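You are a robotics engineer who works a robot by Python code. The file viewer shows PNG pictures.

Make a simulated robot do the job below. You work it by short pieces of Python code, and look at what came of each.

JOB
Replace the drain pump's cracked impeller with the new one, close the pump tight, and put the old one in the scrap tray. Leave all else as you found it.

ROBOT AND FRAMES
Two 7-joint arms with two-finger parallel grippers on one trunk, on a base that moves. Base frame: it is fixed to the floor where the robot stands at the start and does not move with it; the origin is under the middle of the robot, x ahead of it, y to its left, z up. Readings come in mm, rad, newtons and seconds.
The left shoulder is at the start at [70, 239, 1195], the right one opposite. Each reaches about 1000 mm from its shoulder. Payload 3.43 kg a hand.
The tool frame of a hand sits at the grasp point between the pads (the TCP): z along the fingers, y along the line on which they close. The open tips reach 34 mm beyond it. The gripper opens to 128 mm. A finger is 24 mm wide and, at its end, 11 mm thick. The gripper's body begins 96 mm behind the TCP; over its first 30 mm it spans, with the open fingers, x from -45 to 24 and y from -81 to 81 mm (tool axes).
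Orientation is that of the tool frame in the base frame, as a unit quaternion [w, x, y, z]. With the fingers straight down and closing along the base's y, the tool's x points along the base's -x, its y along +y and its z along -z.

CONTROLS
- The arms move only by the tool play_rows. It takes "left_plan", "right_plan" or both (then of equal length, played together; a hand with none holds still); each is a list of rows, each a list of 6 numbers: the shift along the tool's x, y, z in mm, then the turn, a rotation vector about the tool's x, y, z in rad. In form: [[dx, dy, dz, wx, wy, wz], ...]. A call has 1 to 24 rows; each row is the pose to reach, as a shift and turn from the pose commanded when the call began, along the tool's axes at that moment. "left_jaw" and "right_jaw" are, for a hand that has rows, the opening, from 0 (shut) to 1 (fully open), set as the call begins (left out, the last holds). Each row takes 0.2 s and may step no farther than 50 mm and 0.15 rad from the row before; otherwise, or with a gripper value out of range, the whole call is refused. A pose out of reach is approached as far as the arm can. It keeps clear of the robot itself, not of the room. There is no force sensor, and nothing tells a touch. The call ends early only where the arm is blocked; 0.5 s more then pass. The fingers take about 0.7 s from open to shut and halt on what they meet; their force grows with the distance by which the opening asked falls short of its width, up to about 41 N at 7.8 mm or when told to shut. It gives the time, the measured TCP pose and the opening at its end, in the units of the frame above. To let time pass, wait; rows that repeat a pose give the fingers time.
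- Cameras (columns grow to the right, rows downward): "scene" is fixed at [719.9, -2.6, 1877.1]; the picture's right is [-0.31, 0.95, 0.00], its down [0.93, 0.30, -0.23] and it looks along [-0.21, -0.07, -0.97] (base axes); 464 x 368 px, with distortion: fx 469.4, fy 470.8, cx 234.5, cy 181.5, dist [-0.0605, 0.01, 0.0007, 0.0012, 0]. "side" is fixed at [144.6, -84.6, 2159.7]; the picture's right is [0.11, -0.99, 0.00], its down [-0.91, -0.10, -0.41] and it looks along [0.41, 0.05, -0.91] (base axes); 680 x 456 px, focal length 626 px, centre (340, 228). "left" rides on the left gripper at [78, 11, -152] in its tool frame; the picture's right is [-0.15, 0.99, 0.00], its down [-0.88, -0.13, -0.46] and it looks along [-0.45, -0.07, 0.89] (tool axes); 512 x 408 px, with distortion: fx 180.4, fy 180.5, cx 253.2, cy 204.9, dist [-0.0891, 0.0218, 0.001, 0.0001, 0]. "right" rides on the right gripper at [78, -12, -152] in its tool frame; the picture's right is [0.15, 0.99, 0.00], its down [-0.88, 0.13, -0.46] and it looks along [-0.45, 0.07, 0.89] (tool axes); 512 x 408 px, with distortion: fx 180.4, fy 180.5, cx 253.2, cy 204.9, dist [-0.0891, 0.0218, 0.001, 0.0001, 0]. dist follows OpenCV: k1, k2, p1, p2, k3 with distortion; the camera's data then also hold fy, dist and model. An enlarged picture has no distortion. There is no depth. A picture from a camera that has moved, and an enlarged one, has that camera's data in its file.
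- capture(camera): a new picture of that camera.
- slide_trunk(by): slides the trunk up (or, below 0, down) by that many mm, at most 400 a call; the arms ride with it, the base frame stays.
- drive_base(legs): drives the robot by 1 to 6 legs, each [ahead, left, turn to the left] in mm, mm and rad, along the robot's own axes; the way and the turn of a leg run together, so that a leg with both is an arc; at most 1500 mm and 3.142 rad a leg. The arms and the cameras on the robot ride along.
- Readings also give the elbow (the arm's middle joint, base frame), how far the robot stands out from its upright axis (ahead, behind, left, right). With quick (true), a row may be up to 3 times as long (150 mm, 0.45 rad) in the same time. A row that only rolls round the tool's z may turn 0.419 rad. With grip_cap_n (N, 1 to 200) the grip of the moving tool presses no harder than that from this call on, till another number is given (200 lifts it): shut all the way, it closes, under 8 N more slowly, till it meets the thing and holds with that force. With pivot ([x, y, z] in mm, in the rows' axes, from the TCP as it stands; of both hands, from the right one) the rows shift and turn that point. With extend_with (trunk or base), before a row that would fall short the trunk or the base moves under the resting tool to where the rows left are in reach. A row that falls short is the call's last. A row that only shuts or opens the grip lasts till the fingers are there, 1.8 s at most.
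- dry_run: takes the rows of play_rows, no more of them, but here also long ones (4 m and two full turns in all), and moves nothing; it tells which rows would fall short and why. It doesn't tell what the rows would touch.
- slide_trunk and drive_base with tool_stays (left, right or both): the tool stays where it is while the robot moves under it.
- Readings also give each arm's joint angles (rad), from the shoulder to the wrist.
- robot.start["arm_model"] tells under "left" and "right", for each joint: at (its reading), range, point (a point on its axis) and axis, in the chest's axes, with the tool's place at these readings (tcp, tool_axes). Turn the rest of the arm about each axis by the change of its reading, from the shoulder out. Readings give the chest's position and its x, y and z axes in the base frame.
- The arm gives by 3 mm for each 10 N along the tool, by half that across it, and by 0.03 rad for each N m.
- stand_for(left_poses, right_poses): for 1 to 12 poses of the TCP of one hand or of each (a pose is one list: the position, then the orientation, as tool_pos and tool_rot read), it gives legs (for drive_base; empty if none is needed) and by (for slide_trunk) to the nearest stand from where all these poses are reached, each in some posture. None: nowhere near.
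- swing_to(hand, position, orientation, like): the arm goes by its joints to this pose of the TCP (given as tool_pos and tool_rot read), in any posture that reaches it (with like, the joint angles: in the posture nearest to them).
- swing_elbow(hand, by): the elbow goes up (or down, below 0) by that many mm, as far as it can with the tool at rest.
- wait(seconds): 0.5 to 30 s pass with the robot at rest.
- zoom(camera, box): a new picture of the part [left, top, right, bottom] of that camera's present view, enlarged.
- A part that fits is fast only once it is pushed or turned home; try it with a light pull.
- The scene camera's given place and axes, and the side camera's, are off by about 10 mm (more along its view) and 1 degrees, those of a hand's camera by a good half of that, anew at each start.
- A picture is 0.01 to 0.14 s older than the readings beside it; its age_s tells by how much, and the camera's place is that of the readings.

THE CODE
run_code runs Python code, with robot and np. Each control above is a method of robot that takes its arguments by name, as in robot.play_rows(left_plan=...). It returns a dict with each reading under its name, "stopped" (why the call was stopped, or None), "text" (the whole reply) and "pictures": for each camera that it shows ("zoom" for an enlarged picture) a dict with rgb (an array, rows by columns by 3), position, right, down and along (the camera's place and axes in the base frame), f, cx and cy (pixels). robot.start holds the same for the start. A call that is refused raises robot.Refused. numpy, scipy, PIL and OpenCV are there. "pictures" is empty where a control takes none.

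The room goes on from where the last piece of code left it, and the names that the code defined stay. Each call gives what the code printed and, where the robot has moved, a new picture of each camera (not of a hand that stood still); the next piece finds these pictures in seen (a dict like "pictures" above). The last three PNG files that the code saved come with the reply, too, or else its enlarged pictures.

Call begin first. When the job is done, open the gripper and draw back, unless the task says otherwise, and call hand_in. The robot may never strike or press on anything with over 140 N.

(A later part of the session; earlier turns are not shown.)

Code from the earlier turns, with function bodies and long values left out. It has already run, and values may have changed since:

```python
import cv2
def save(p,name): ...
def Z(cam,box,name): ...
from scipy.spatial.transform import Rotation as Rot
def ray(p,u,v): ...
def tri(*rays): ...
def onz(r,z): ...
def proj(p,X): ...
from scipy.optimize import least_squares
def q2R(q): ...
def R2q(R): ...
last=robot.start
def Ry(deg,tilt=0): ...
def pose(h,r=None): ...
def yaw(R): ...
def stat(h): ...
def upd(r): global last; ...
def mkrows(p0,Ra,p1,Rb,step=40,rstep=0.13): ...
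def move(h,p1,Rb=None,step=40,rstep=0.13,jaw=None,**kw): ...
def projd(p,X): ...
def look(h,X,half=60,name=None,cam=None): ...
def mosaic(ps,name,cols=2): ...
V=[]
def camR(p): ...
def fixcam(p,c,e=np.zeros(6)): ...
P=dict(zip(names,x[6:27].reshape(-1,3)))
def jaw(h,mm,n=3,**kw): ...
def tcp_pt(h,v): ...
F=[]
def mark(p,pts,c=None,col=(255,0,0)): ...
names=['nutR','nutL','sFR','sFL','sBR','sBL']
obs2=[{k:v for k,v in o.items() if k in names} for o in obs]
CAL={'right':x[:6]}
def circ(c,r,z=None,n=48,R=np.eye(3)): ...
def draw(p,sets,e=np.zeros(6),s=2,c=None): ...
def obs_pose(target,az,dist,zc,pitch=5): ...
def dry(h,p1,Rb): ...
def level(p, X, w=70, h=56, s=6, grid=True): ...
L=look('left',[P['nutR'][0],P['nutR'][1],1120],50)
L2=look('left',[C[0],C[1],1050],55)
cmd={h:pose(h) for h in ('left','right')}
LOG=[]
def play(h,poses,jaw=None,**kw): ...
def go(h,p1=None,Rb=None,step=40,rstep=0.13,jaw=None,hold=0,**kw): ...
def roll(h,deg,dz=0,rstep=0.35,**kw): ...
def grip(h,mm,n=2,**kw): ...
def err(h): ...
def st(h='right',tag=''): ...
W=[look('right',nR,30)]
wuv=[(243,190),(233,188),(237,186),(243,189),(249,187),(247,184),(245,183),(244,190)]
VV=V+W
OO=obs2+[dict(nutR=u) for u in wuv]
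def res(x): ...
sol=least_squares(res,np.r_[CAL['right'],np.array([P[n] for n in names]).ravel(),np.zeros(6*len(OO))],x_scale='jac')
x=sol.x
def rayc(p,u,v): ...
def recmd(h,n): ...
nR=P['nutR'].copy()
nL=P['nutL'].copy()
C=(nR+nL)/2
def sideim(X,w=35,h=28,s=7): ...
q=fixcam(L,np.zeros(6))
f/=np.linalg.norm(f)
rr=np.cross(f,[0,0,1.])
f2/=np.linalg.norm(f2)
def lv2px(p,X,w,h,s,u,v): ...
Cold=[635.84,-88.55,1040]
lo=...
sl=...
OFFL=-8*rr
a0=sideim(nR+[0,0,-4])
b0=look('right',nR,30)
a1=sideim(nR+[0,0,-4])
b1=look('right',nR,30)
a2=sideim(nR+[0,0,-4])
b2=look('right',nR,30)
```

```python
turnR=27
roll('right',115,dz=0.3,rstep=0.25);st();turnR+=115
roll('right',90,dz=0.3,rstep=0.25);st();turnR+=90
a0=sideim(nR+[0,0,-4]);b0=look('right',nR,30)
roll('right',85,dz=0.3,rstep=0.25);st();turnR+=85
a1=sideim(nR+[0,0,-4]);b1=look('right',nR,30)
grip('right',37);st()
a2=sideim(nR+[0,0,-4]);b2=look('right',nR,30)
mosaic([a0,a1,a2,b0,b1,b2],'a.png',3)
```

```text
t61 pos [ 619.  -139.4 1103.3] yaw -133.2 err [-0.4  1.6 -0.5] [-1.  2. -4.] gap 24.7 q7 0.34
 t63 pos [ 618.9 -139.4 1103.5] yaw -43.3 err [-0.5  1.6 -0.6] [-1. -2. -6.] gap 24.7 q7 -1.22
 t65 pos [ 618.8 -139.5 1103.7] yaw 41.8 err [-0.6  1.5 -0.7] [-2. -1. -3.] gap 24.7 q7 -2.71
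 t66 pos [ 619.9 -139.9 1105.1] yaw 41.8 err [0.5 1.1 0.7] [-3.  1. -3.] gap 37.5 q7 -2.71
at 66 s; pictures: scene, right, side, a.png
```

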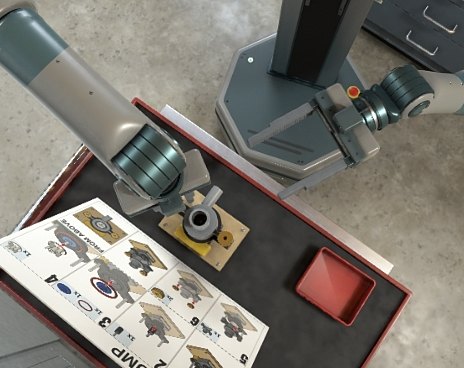

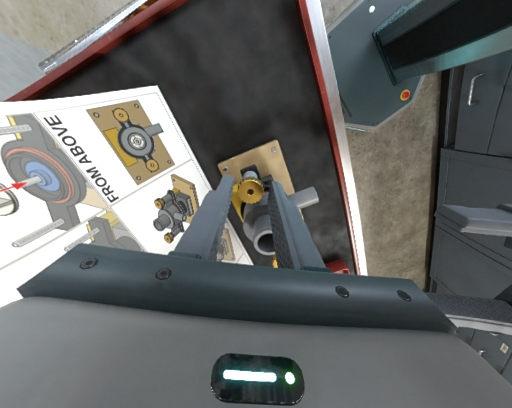

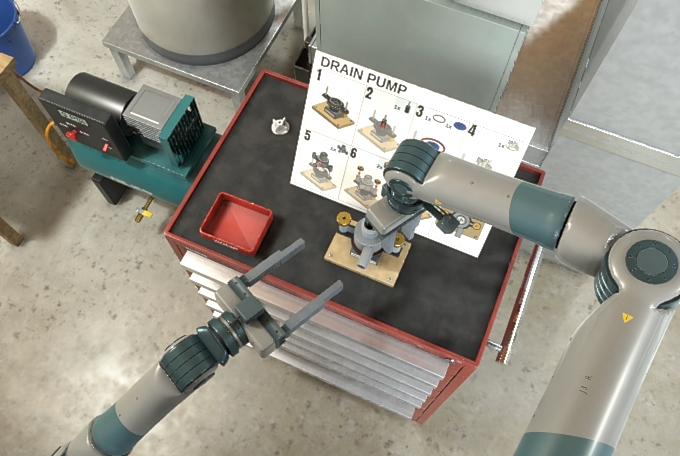

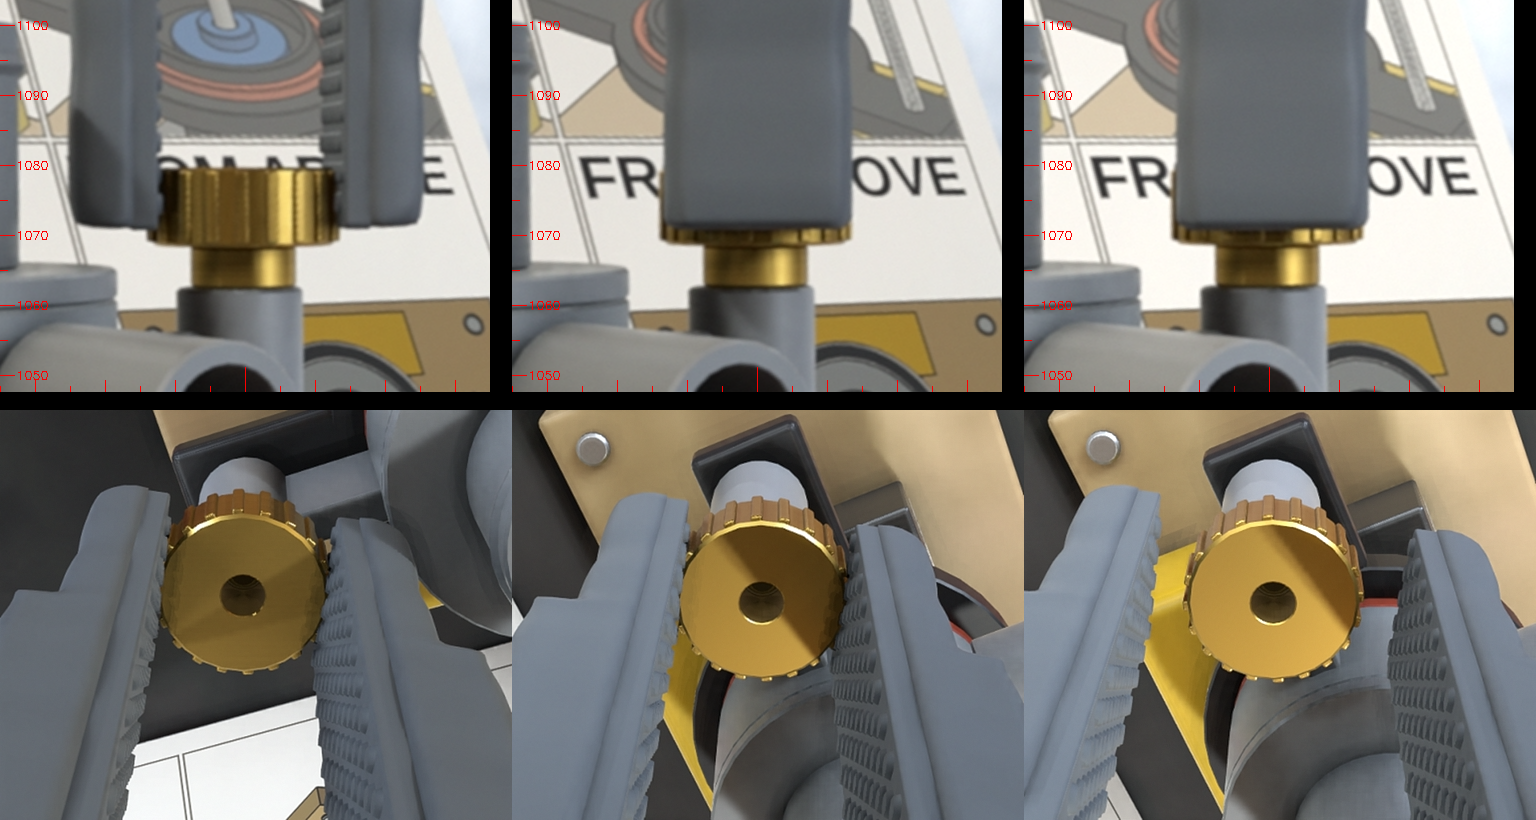

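```python
def q7(h='right'): return last[h+'_joint angles'][6]
def nutuv(p):
    """centre of the dark hole within the brass nut"""
    im=p['rgb'].astype(float);hsv=cv2.cvtColor(p['rgb'],cv2.COLOR_RGB2HSV)
    return hsv
def unstroke(xy,z,deg=315,pull=3):
    grip('right',37)
    back=-np.degrees(2.78-q7())
    if back<-2: roll('right',back,rstep=0.4)
    go('right',[xy[0],xy[1],z],hold=1)
    grip('right',0); g=last['right_finger_gap']; z0=pose('right')[0][2]
    roll('right',deg,dz=deg/360,rstep=0.3); z1=pose('right')[0][2]; e=err('right')
    go('right',cmd['right'][0]+[0,0,pull],hold=1); z2=pose('right')[0][2]
    im=sideim(np.r_[xy[:2],1075])
    free=z2-z1>0.66*pull
    print('gap',g,last['right_finger_gap'],'z %.1f %.1f %.1f'%(z0,z1,z2),'err',e[0].round(1),e[1].round(),'free',free,'t',last['t'])
    if not free: go('right',cmd['right'][0]-[0,0,pull])
    return free,im
ims=[]
for i in range(2):
    free,im=unstroke(nR+[0,0.4,0],1102+turnR/360);turnR+=315;ims.append(im)
    if free:break
print(turnR);mosaic(ims,'a.png',3)
```

```text
gap 24.5 24.5 z 1104.2 1104.8 1104.8 err [1.2 0.8 1. ] [ 4. -0. -1.] free False t 77.2
gap 24.5 24.5 z 1105.0 1104.9 1104.9 err [ 1.7 -0.2  0.3] [ 3. -1. -4.] free False t 89.5
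947
at 90 s; pictures: scene, right, side, a.png
```

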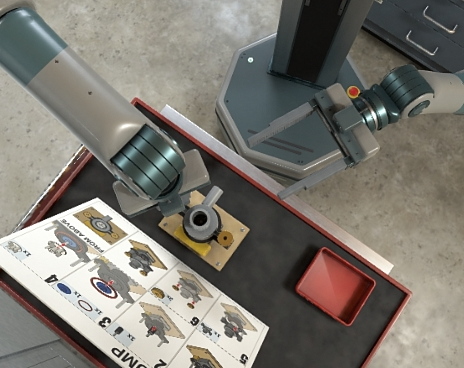

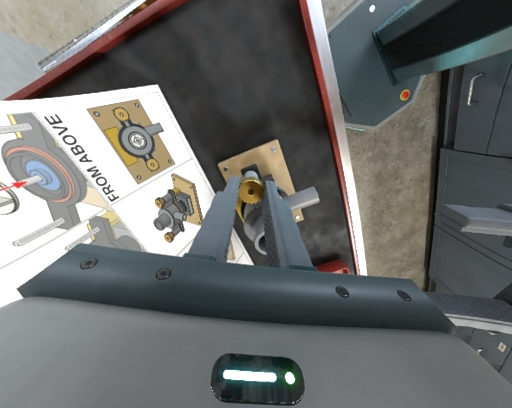

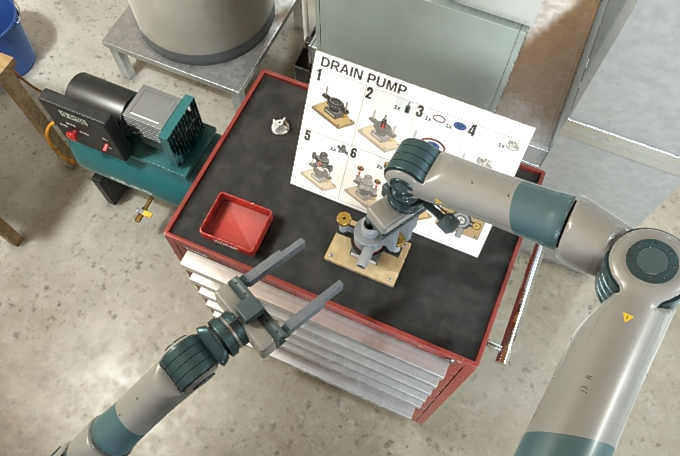

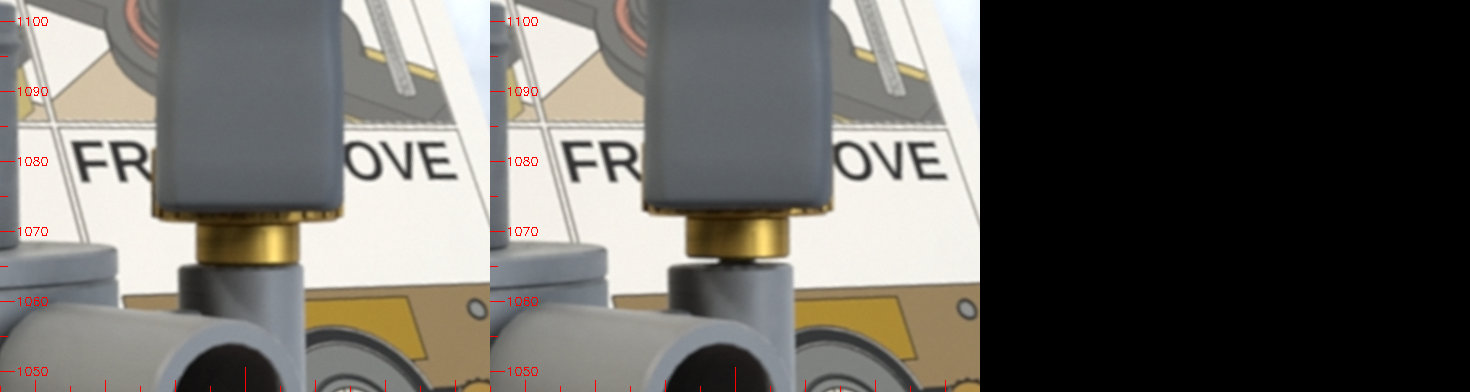

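```python
LFIX={k:L2[k] for k in ('position','right','down','along','tp','tR')}
def sideim(X,w=35,h=28,s=7,half=26):
    X=np.array(X,float);p=look('left',X+OFFL,half)
    if LFIX: p.update(LFIX)
    return level(p,X,w,h,s)
ims=[]
for i in range(4):
    free,im=unstroke(nR+[-0.5,0.3,0],1101.5+turnR/360);turnR+=315;ims.append(im)
    if free:break
print(turnR);mosaic(ims,'a.png',2)
```

```text
gap 24.3 24.3 z 1105.6 1105.6 1105.6 err [0.7 1.5 0.6] [ 5. -2. -1.] free False t 101.8
gap 24.3 24.3 z 1106.2 1106.7 1110.0 err [-0.6  1.1  0.8] [ 1. -2.  0.] free True t 114.4
1577
at 114 s; pictures: scene, right, side, a.png
```

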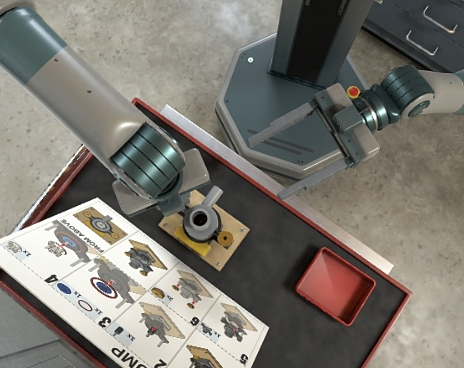

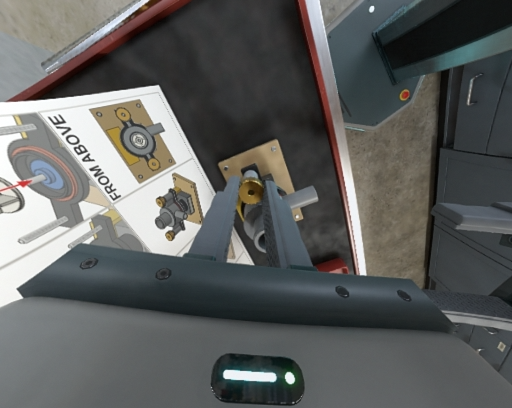

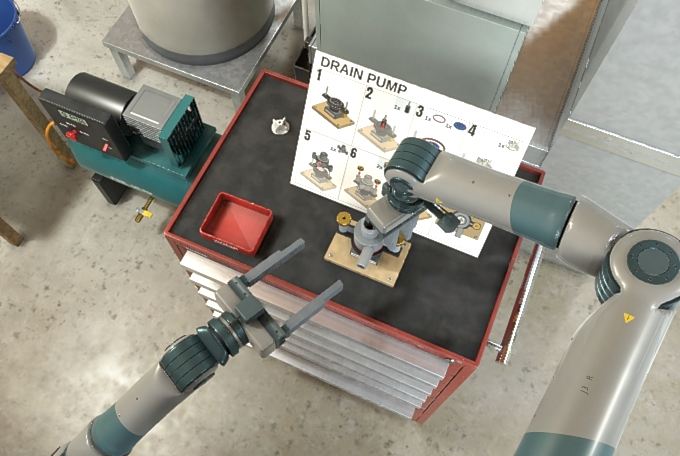

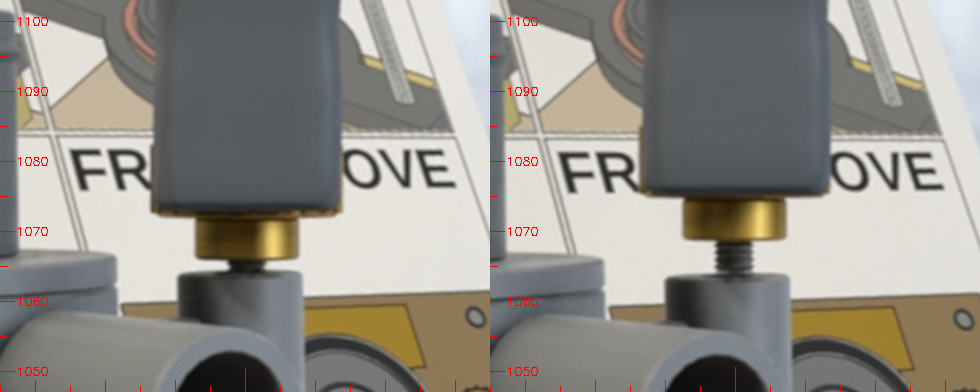

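```python
NR_off=pose('right')
go('right',cmd['right'][0]+[0,0,12],step=4);st()
a0=sideim(nR+[0,0,-4]);NRhold=look('right',tcp_pt('right',[0,0,25]),30)
go('right',cmd['right'][0]+[0,0,30],step=15)
e2=(nL-nR)*[1,1,0];e2/=np.linalg.norm(e2);e1=np.array([e2[1],-e2[0],0]);YP=np.degrees(np.arctan2(e1[1],e1[0]));print(YP)
def cf(a,b,z): return np.r_[(C+a*e1+b*e2)[:2],z]
roll('right',YP-yaw(cmd['right'][1]))
go('right',cf(-95,-130,1150));go('right',cf(-95,-130,1060));st()
b0=look('right',cf(-48,-72,965),35)
a1=sideim(cf(-48,-72,975),half=30);a2=sideim(cf(-48,72,975),half=40)
mosaic([a0,NRhold,b0,a1,a2],'a.png',3)
```

```text
t116 pos [ 619.  -139.9 1121.8] yaw 42.1 err [0.1 0.8 0.9] [ 3. -1.  0.] gap 0.0 q7 -2.71
-17.569867292719657
 t120 pos [ 506.7 -183.5 1060.4] yaw -17.6 err [0.6 0.4 0.4] [-0.  0. -1.] gap 0.0 q7 -1.44
at 121 s; pictures: scene, right, side, a.png
```

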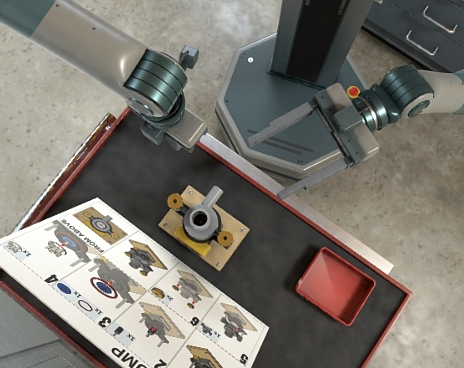

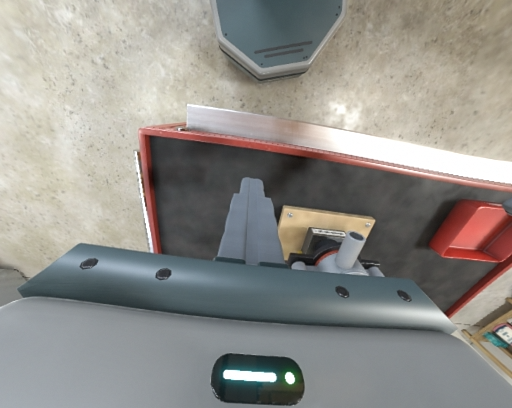

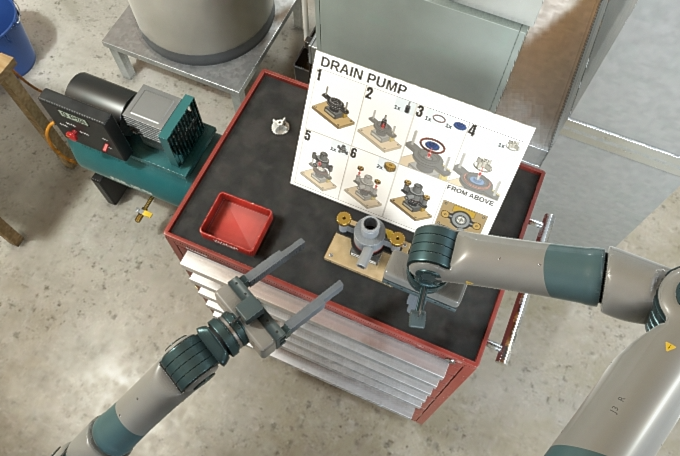

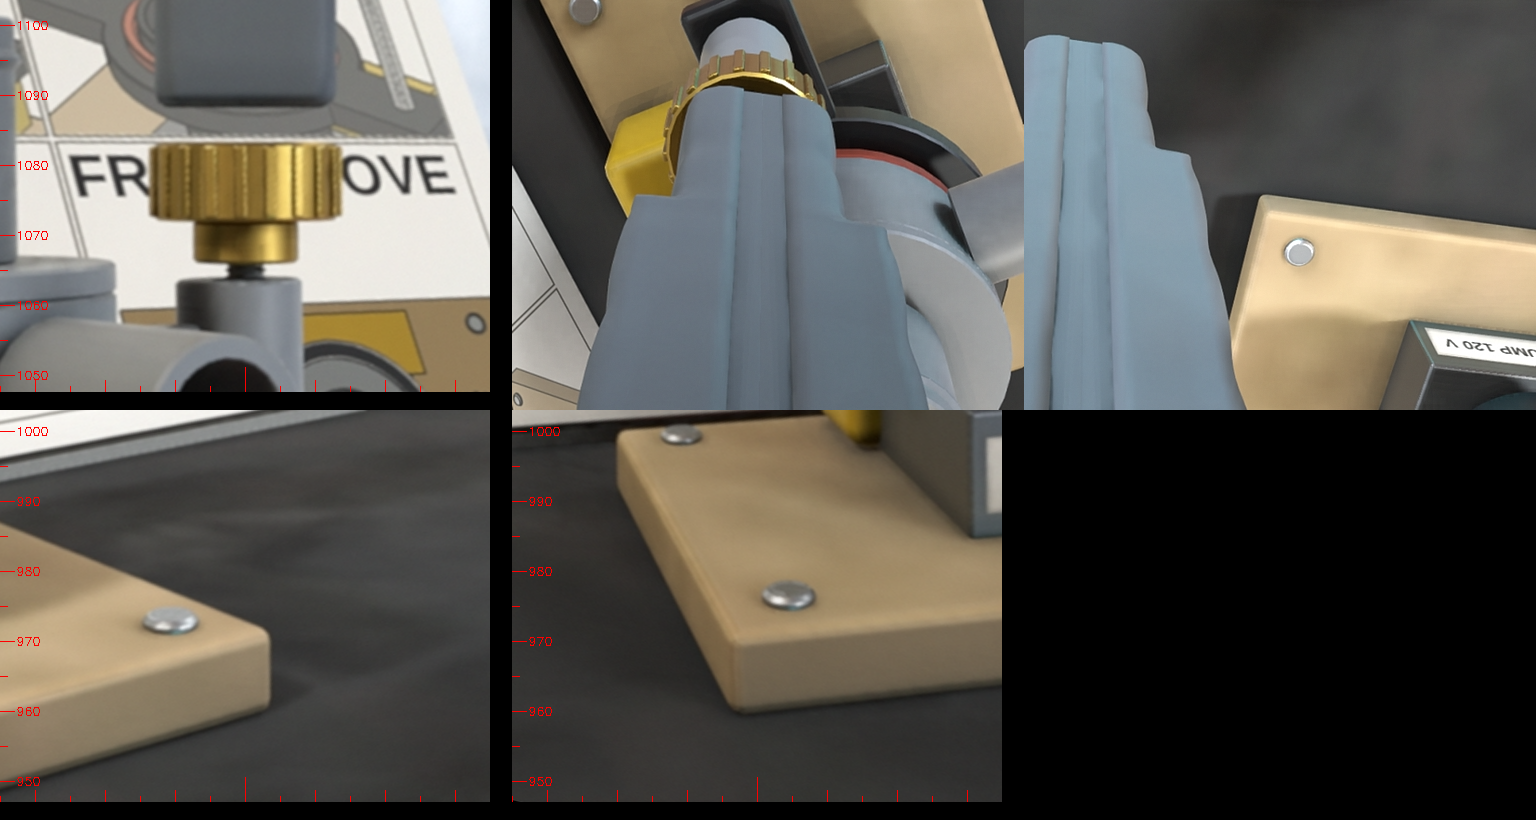

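```python
ZT=960.0
go('right',cf(-95,-130,1150));go('right',[nR[0],nR[1],1150],jaw=40)
roll('right',-np.degrees(2.78-q7()),rstep=0.4)
go('right',[nR[0]-0.3,nR[1],1125],step=15);st()
b0=look('right',nR,30)
go('right',[nR[0]-0.3,nR[1],1102.5],step=8,hold=1);st()
ims=[sideim(nR+[0,0,-4])]
grip('right',0);st()
roll('right',(-48-yaw(cmd['right'][1]))%360,dz=0.7,rstep=0.25);st()
ims.append(sideim(nR+[0,0,-4]))
for i in range(4):
    go('right',cmd['right'][0]+[0,0,1.5],hold=2);st();ims.append(sideim(nR+[0,0,-4]))
mosaic(ims,'a.png',3)
```

```text
t128 pos [ 619.3 -140.5 1127.4] yaw 86.8 err [0.2 0.5 2.4] [ 4. -2.  2.] gap 39.9 q7 2.74
 t129 pos [ 620.6 -139.6 1102.9] yaw 86.8 err [1.5 1.4 0.4] [ 3. -3.  2.] gap 39.9 q7 2.75
 t130 pos [ 620.7 -139.8 1102.7] yaw 86.8 err [1.6 1.2 0.2] [ 3. -0.  2.] gap 24.6 q7 2.75
 t134 pos [ 620.6 -139.8 1103.3] yaw -48.7 err [1.5 1.2 0.1] [  3.   1. -12.] gap 24.0 q7 -1.14
 t135 pos [ 620.6 -139.7 1103.3] yaw -48.7 err [ 1.5  1.3 -1.4] [  3.   1. -12.] gap 24.0 q7 -1.14
 t136 pos [ 620.3 -139.  1106.2] yaw -47.9 err [1.2 2.  0. ] [ 2. -1.  2.] gap 24.0 q7 -1.15
 t137 pos [ 619.3 -139.1 1108.3] yaw -47.9 err [0.2 1.9 0.6] [ 2. -1.  2.] gap 24.0 q7 -1.15
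 t137 pos [ 619.1 -139.7 1108.9] yaw -47.9 err [ 0.   1.3 -0.3] [ 2. -1.  2.] gap 24.0 q7 -1.15
at 137 s; pictures: scene, right, side, a.png
```

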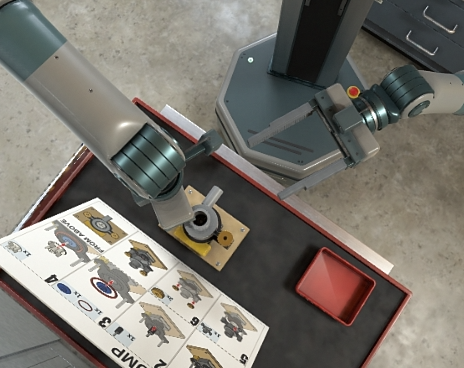

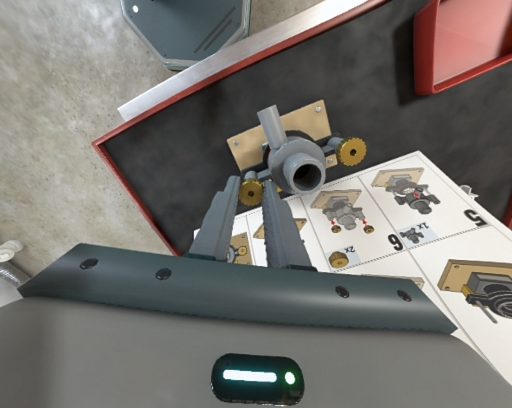

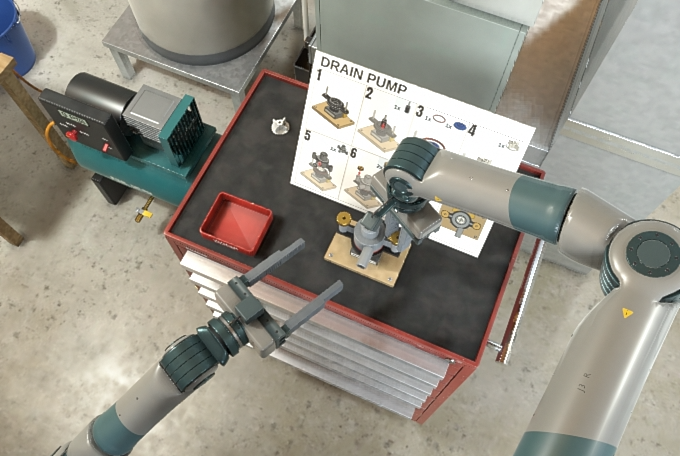

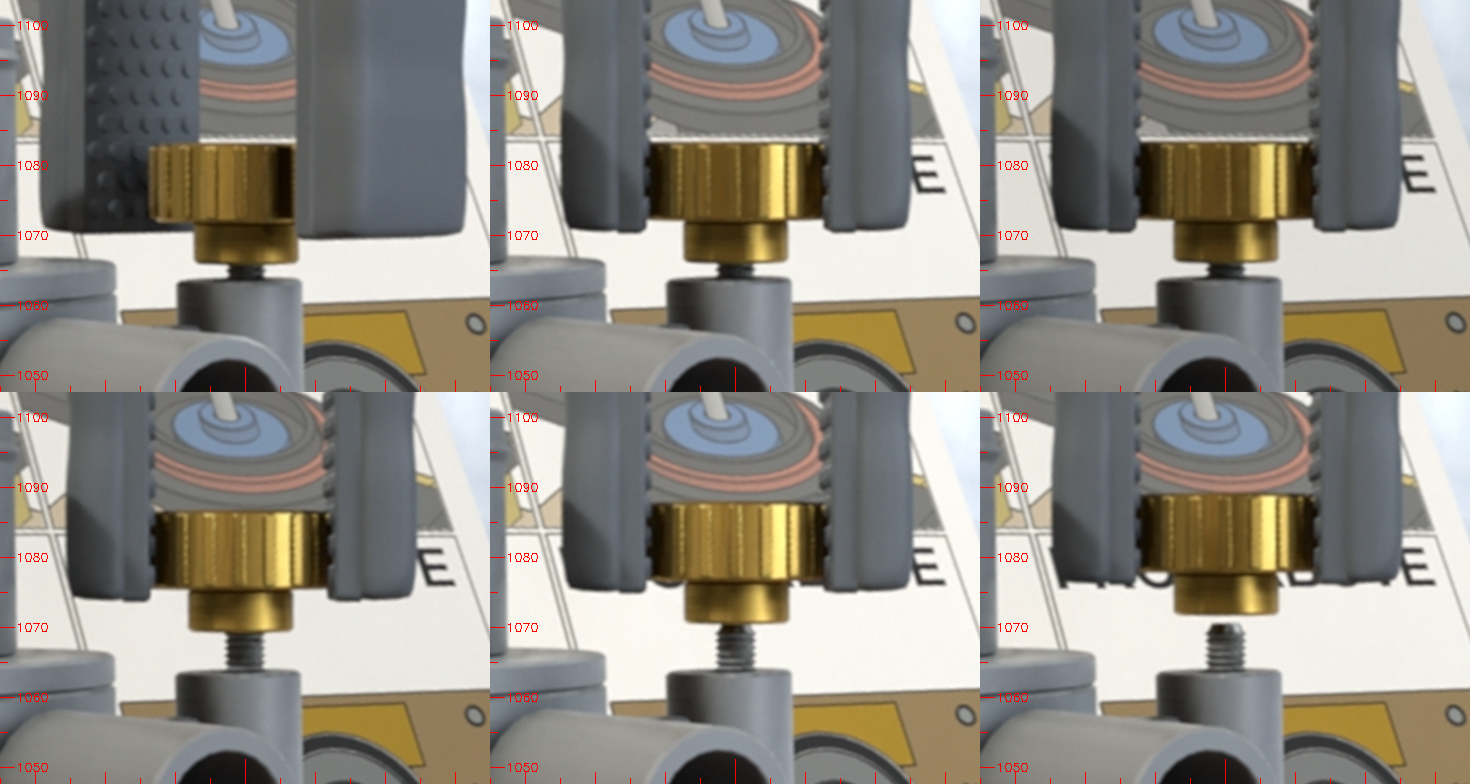

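```python
go('right',cmd['right'][0]+[0,0,8],step=2);st()
assert last['right_finger_gap']>20
a0=sideim(nR+[0,0,-4]);NRhold=look('right',tcp_pt('right',[0,0,25]),30)
go('right',cmd['right'][0]+[0,0,35],step=12)
go('right',cf(-95,-130,1150),Ry(YP),step=30);go('right',cf(-95,-130,1005),step=30);st()
# collar bottom is 37 mm below the TCP
for z in (1000,998,996.5,995.5):
    go('right',cf(-95,-130,z),step=3,hold=1);st()
a1=sideim(cf(-95,-130,975),half=30)
mosaic([a0,NRhold,a1],'a.png',3)
```

```text
t139 pos [ 619.4 -138.9 1117.6] yaw -47.9 err [0.3 2.1 0.4] [ 2. -1.  2.] gap 24.0 q7 -1.15
 t143 pos [ 505.8 -183.8 1005.3] yaw -17.7 err [-0.3  0.1  0.3] [ 3.  4. -3.] gap 24.0 q7 -1.42
 t144 pos [ 507.2 -183.4  999.9] yaw -17.7 err [ 1.1  0.5 -0.1] [ 1.  4. -3.] gap 24.0 q7 -1.42
 t145 pos [ 506.7 -183.2  998. ] yaw -17.7 err [0.6 0.7 0. ] [ 1.  4. -3.] gap 24.0 q7 -1.42
 t145 pos [ 506.7 -183.3  998. ] yaw -17.7 err [0.6 0.6 1.5] [ 0.  2. -3.] gap 24.0 q7 -1.42
 t146 pos [ 506.7 -183.3  998. ] yaw -17.7 err [0.6 0.6 2.5] [ 0.  2. -3.] gap 24.0 q7 -1.42
at 146 s; pictures: scene, right, side, a.png
```

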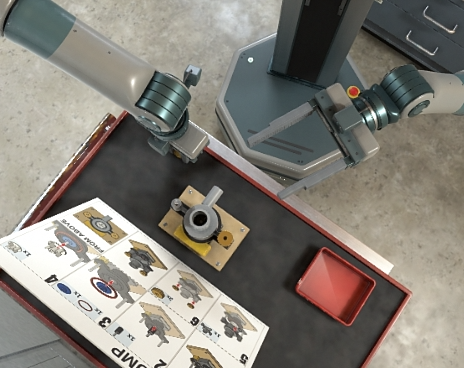

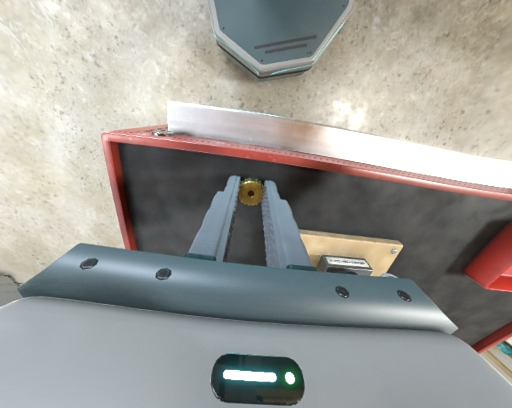

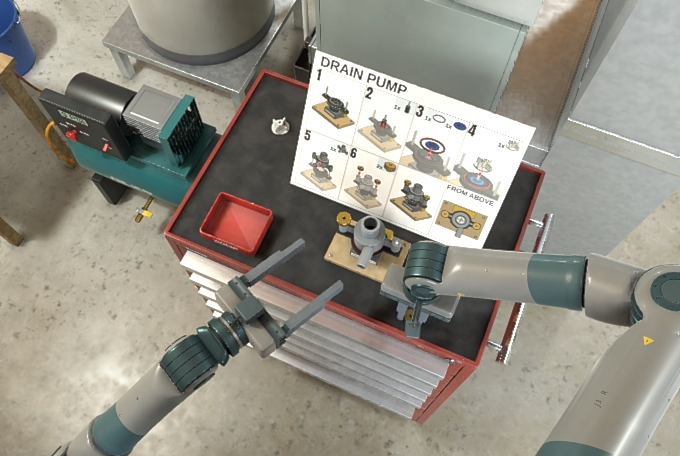

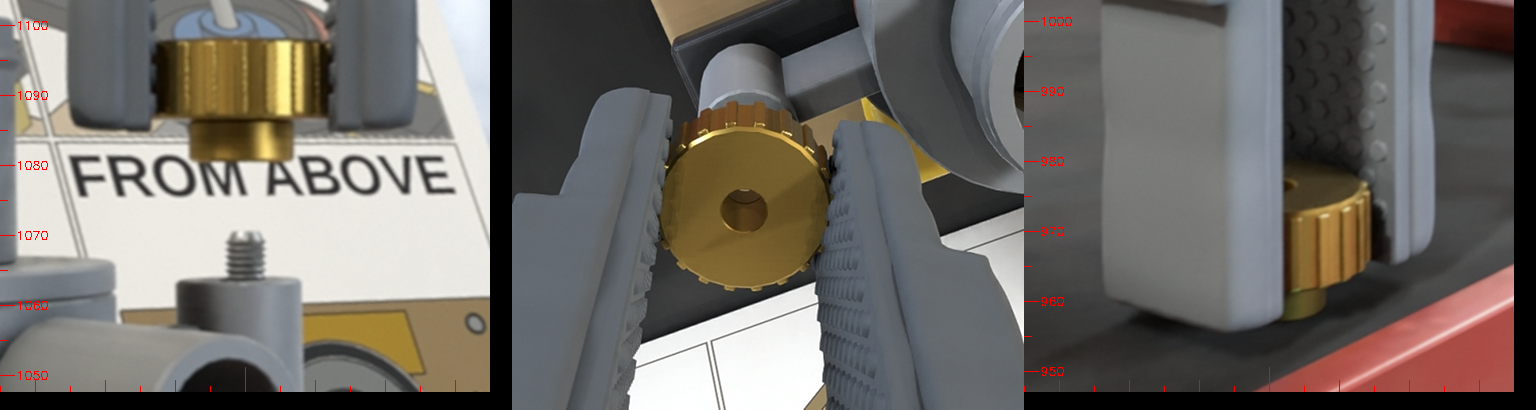

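```python
go('right',cf(-95,-130,997.5));grip('right',40);st()
pNR=pose('right')[0]
go('right',cf(-95,-130,1015),step=8);b0=look('right',cf(-95,-130,975),30)
go('right',cf(-95,-130,1150));go('right',[nL[0],nL[1],1150],jaw=37)
roll('right',-np.degrees(2.78-q7()),rstep=0.4)
go('right',[nL[0],nL[1],1125],step=12,hold=1);st()
b1=look('right',nL,30)
mosaic([b0,draw(b1,[circ(nL,14),circ(nL,3.3,n=16)],s=1),sideim(nL+[0,0,-4],half=30)],'a.png',3)
```

```text
t147 pos [ 506.5 -182.9  998.1] yaw -17.7 err [0.4 1.  0.6] [ 3.  4. -3.] gap 39.9 q7 -1.42
 t157 pos [ 651.8  -36.5 1125.9] yaw 87.6 err [-0.7 -0.3  0.9] [ 0. -0.  4.] gap 37.2 q7 2.63
at 157 s; pictures: scene, right, side, a.png
```

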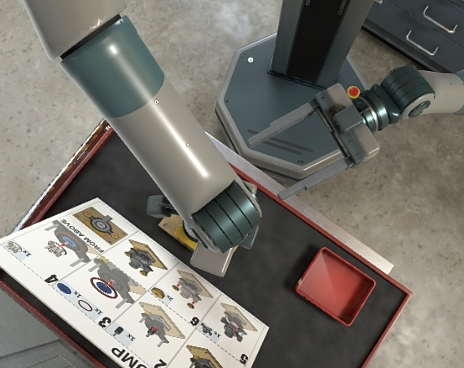

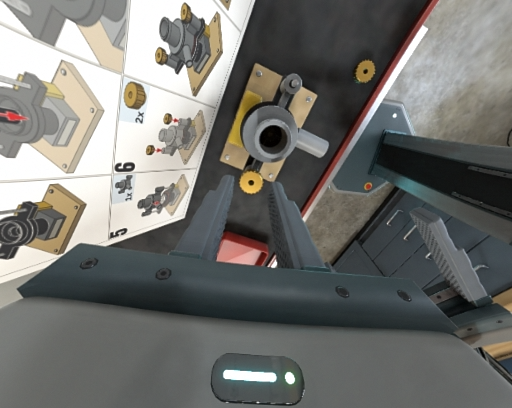

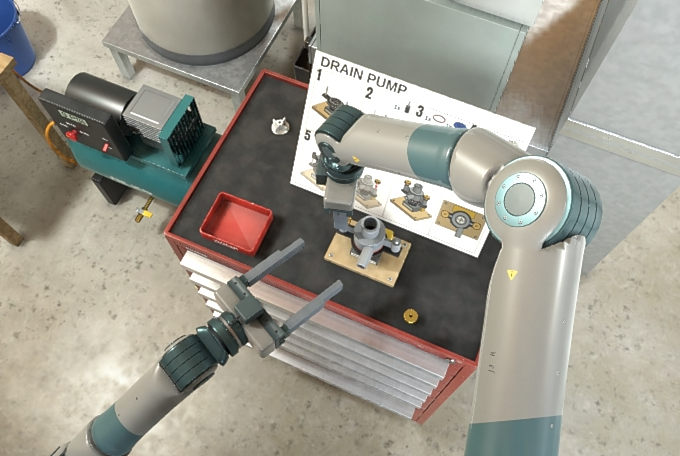

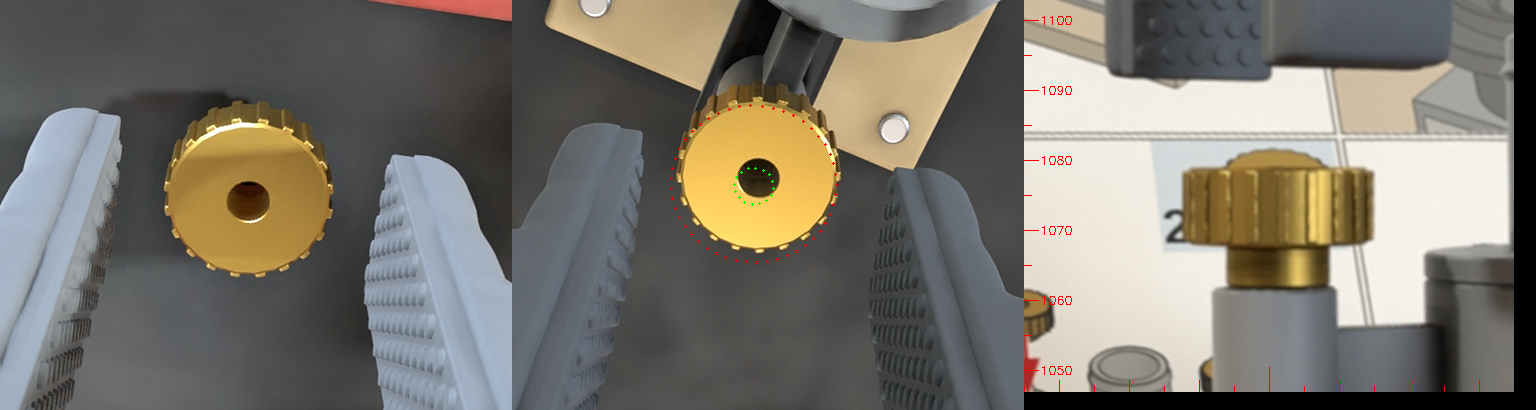

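```python
from scipy.ndimage import map_coordinates,gaussian_filter
def projN(q,X):
    d=X-q['position'];z=d@q['along'];return q['cx']+q['f']*(d@q['right'])/z,q['cy']+q['f']*(d@q['down'])/z
def fitc(p,c0,r,span=3,sign=0,dr=0.3,R=np.eye(3),ang=None):
    """centre of a level circle of radius r at height c0[2]; sign +1: brighter outside"""
    q=fixcam(p,CAL.get(p['cam'],np.zeros(6)));g=gaussian_filter(np.log(p['rgb'].astype(float).mean(2)+20),0.7)
    t=np.linspace(0,2*np.pi,72,endpoint=False) if ang is None else np.radians(np.linspace(*ang,60))
    U=np.c_[np.cos(t),np.sin(t),0*t]@R.T;c=np.array(c0,float)
    for sp,n in ((span,int(span*8)+1),(0.3,13)):
        a,b=np.meshgrid(np.linspace(-sp,sp,n),np.linspace(-sp,sp,n));cs=c+np.c_[a.ravel(),b.ravel(),0*a.ravel()]@R.T
        def val(rr):
            u,v=projN(q,cs[:,None,:]+rr*U[None]);return map_coordinates(g,[v,u],order=1,mode='nearest')
        D=val(r+dr)-val(r-dr);D=np.abs(D) if sign==0 else sign*D
        sc_=np.clip(D,-0.25,0.25).mean(1);k=sc_.argmax();c=cs[k]
    return c,sc_[k]
for r_ in (3.2,3.4,3.6,3.8): print(r_,fitc(b1,nL,r_,sign=1))
Ws=[];ds=[]
for i in range(4):
    if i: roll('right',90,rstep=0.4)
    p=look('right',nL,30);c,s_=fitc(p,nL,3.5,sign=1);Ws.append(draw(p,[circ(c,3.5,n=16),circ(c,14)],s=1))
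    ds.append(c-p['tp']+0);print(c,round(s_,2),'tcp',p['tp'],'rel',c-p['tp'],'tool',p['tR'].T@(c-p['tp']))
print(np.mean(ds,0),cmd['right'][0])
mosaic(Ws,'a.png',4)
```

```text
3.2 (array([ 651.8 ,  -37.92, 1078.89]), np.float64(0.25))
3.4 (array([ 651.75,  -38.12, 1078.89]), np.float64(0.25))
3.6 (array([ 651.9 ,  -38.07, 1078.89]), np.float64(0.25))
3.8 (array([ 651.85,  -37.82, 1078.89]), np.float64(0.25))
[ 651.75  -38.12 1078.89] 0.25 tcp [ 651.8  -36.5 1125.9] rel [ -0.05  -1.62 -47.01] tool [ 1.62 -0.01 47.01]
[ 650.7   -37.92 1078.89] 0.25 tcp [ 653.   -35.7 1125.1] rel [ -2.3   -2.22 -46.21] tool [-2.21  2.22 46.22]
[ 652.35  -38.22 1078.89] 0.25 tcp [ 652.5  -36.1 1125.2] rel [ -0.15  -2.12 -46.31] tool [-1.93 -0.13 46.32]
[ 652.65  -37.17 1078.89] 0.25 tcp [ 651.6  -35.5 1124.5] rel [  1.05  -1.67 -45.61] tool [-1.04 -1.71 45.61]
[ -0.37  -1.9  -46.29] [ 652.55  -36.22 1125.  ]
at 161 s; pictures: scene, right, side
```

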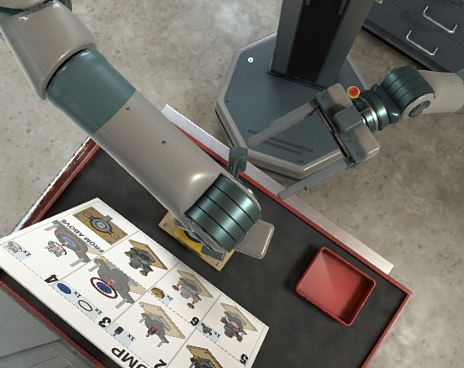

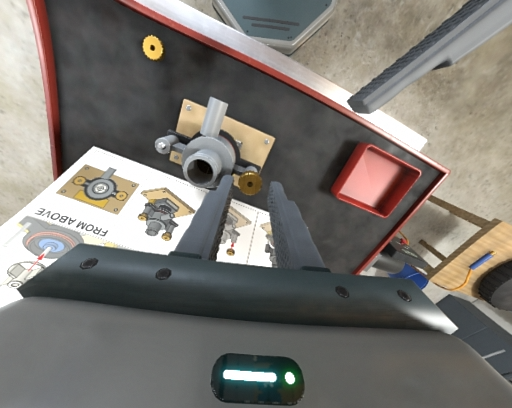

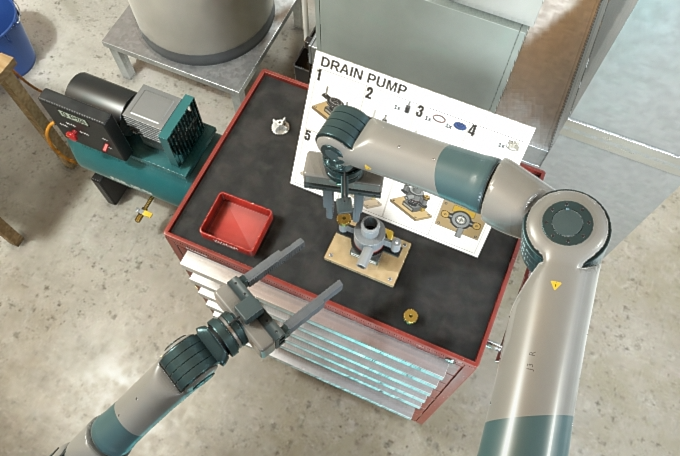

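```python
nL=np.array([651.9,-37.9,1079.0]);cL=np.array([652.2,-38.1,0]);C=(nR+nL)/2
roll('right',-np.degrees(2.78-q7()),rstep=0.4)
go('right',[cL[0],cL[1],1101.8],step=8,hold=1);st()
def stroke(xy,z,deg):
    grip('right',37)
    back=-np.degrees(2.78-q7()) if deg>0 else np.degrees(q7()+2.78)
    if abs(back)>2: roll('right',back,rstep=0.4)
    go('right',[xy[0],xy[1],z],hold=1)
    grip('right',0); roll('right',deg,dz=deg/360,rstep=0.3); st()
turnL=0;ims=[]
for i in range(5):
    stroke(cL,1101.3+turnL/360*0.6,310);turnL+=310;ims.append(sideim(nL+[0,0,-4],half=30))
for i in range(5):
    go('right',cmd['right'][0]+[0,0,1.6],hold=2);st()
    if i in (1,2,4): ims.append(sideim(nL+[0,0,-4],half=30))
mosaic([ims[i] for i in (0,1,3,4,5,6,7)],'a.png',4)
```

```text
t166 pos [ 653.   -38.  1102.1] yaw 87.7 err [0.8 0.1 0.3] [ 4.  1. -3.] gap 37.2 q7 2.67
 t174 pos [ 652.5  -37.9 1101.9] yaw 31.2 err [ 0.3  0.2 -0.3] [-2. -1. -5.] gap 24.5 q7 -2.52
 t185 pos [ 652.3  -37.2 1103.6] yaw 38.1 err [0.1 0.9 0.9] [ 3. -1.  4.] gap 24.2 q7 -2.63
 t197 pos [ 652.6  -37.8 1103.4] yaw 37.9 err [0.4 0.3 0.2] [ 1. -4.  3.] gap 24.8 q7 -2.63
 t208 pos [ 651.5  -38.1 1105.2] yaw 37.9 err [-0.7  0.   1.5] [ 0. -0. -1.] gap 24.6 q7 -2.63
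 t220 pos [ 651.7  -38.1 1105.5] yaw 37.7 err [-0.5  0.   1.3] [ 4.  1. -0.] gap 24.1 q7 -2.63
 t220 pos [ 652.   -38.6 1105.7] yaw 37.7 err [-0.2 -0.5 -0.1] [ 4. -1. -0.] gap 24.1 q7 -2.63
 t221 pos [ 651.5  -37.6 1107.1] yaw 37.6 err [-0.7  0.5 -0.3] [ 2.  1. -3.] gap 24.1 q7 -2.63
 t222 pos [ 651.3  -37.6 1109. ] yaw 37.6 err [-0.9  0.5 -0. ] [ 2.  1. -3.] gap 24.1 q7 -2.63
 t222 pos [ 649.7  -38.1 1110.4] yaw 37.7 err [-2.5  0.  -0.2] [ 3.  3. -0.] gap 24.1 q7 -2.63
 t223 pos [ 650.9  -37.6 1112. ] yaw 37.7 err [-1.3  0.5 -0.2] [ 6.  2. -1.] gap 24.1 q7 -2.63
at 223 s; pictures: scene, right, side, a.png
```

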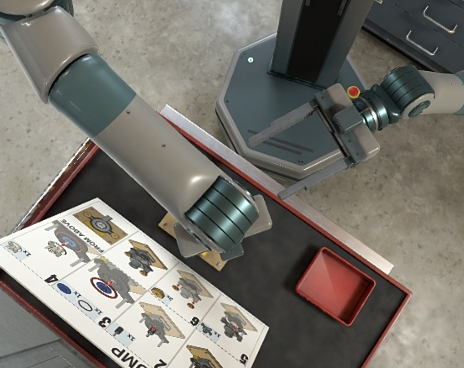

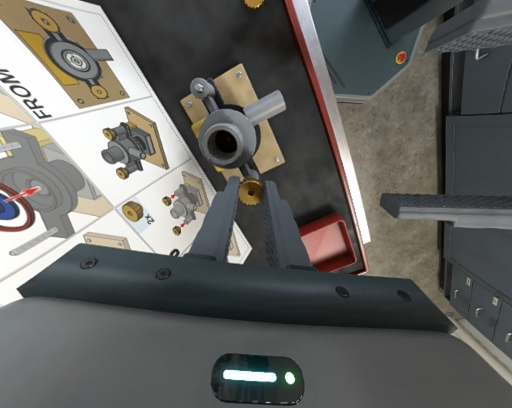

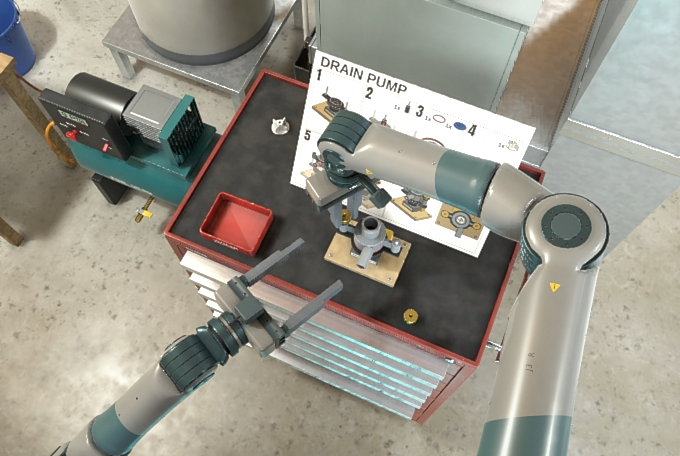

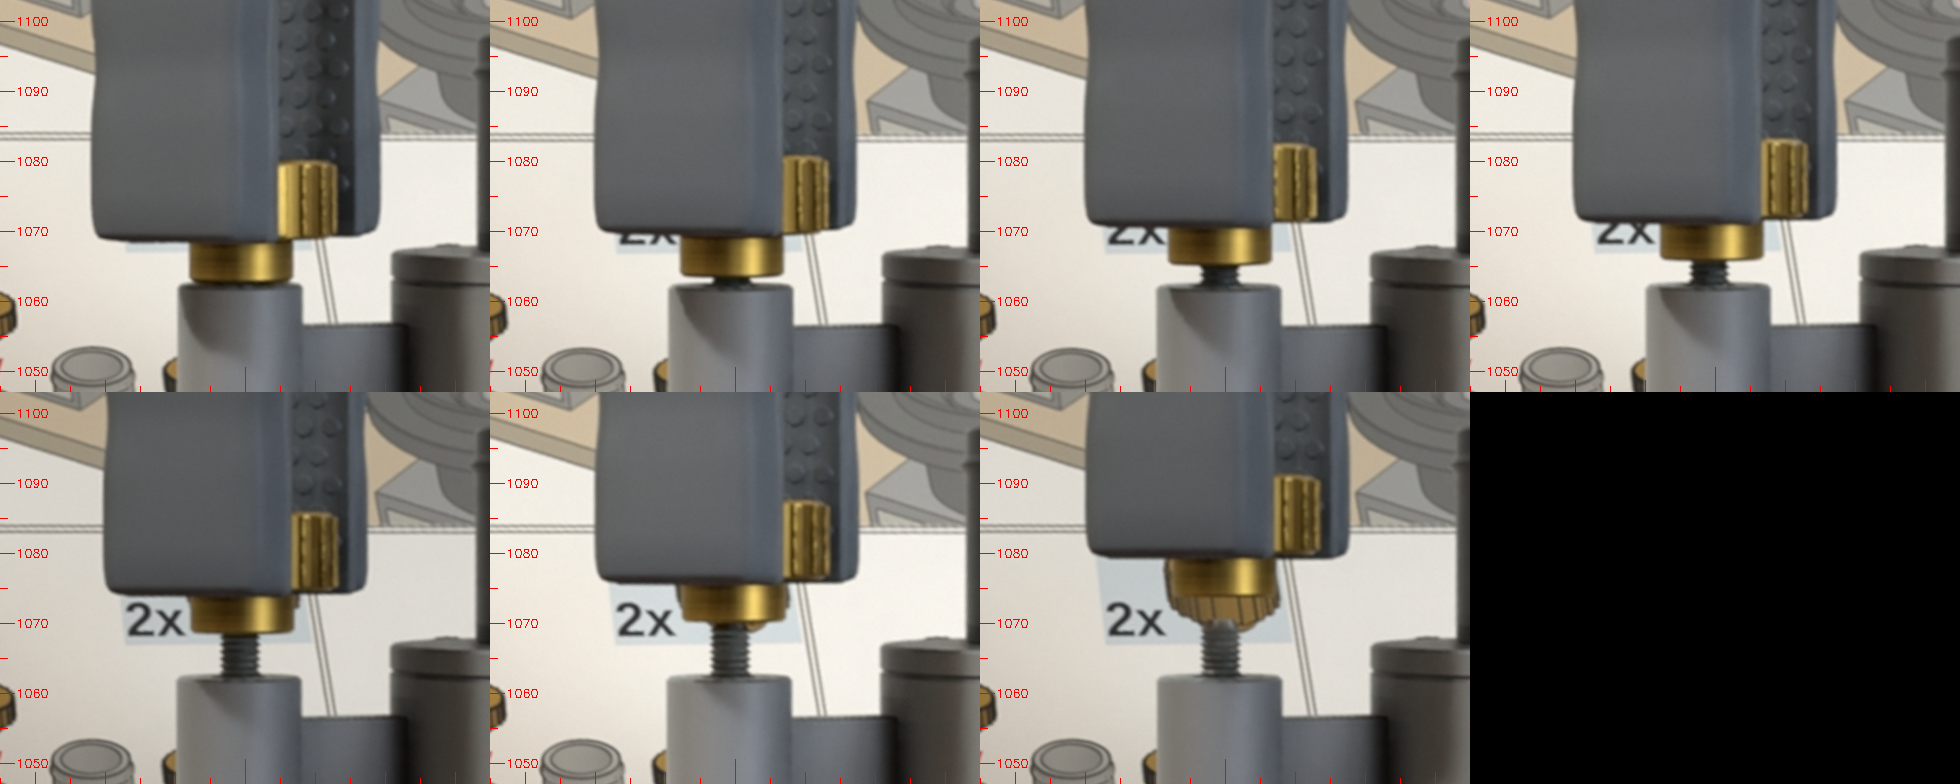

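```python
go('right',cmd['right'][0]+[0,0,10],step=3);assert last['right_finger_gap']>20
go('right',[cL[0],cL[1],1160],step=15)
go('right',cf(-95,-195,1160),Ry(YP),step=30);go('right',cf(-95,-195,1006),step=30);st()
for z in (1001,999.5,998,997):
    go('right',cf(-95,-195,z),step=3,hold=1);st()
    if err('right')[0][2]>1.6: break
go('right',cf(-95,-195,pose('right')[0][2]-0.5));grip('right',40);st()
pNL=pose('right')[0]
go('right',cf(-95,-195,1016),step=8);b0=look('right',cf(-95,-195,975),30)
go('right',cf(-95,-195,1160));go('right',[C[0],C[1],1150],jaw=55,hold=1);st()
b1=look('right',np.r_[C[:2],1080],55)
c,s_=fitc(b1,np.r_[C[:2],1099.5],12.7,sign=1);print(c,s_,C)
mosaic([b0,draw(b1,[circ(c,12.7),circ(c,16)],s=1)],'a.png',2)
save(sideim(np.r_[C[:2],1060],85,50,6,half=50),'b.png')
```

```text
t231 pos [ 486.7 -246.6 1006.2] yaw -17.7 err [0.5 0.1 0.2] [-0.  0. -3.] gap 24.1 q7 -1.51
 t231 pos [ 486.1 -246.4 1001.7] yaw -17.7 err [-0.1  0.3  0.7] [ 0.  2. -3.] gap 24.1 q7 -1.50
 t232 pos [ 486.1 -245.6  999.8] yaw -17.7 err [-0.1  1.1  0.3] [ 2.  2. -3.] gap 24.1 q7 -1.50
 t233 pos [ 485.9 -245.7  999.6] yaw -17.7 err [-0.3  1.   1.6] [ 2. -0. -3.] gap 24.1 q7 -1.50
 t234 pos [ 485.7 -245.7  999.5] yaw -17.7 err [-0.5  1.   0.4] [ 2.  2. -3.] gap 40.1 q7 -1.50
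 t238 pos [ 634.1  -89.6 1150.3] yaw -17.7 err [-1.5 -0.2  0.3] [ 2.  2. -3.] gap 55.3 q7 -1.67
[ 635.84  -89.64 1099.5 ] 0.222503415177821 [ 635.64  -89.44 1079.3 ]
at 238 s; pictures: scene, right, side, a.png, b.png
```

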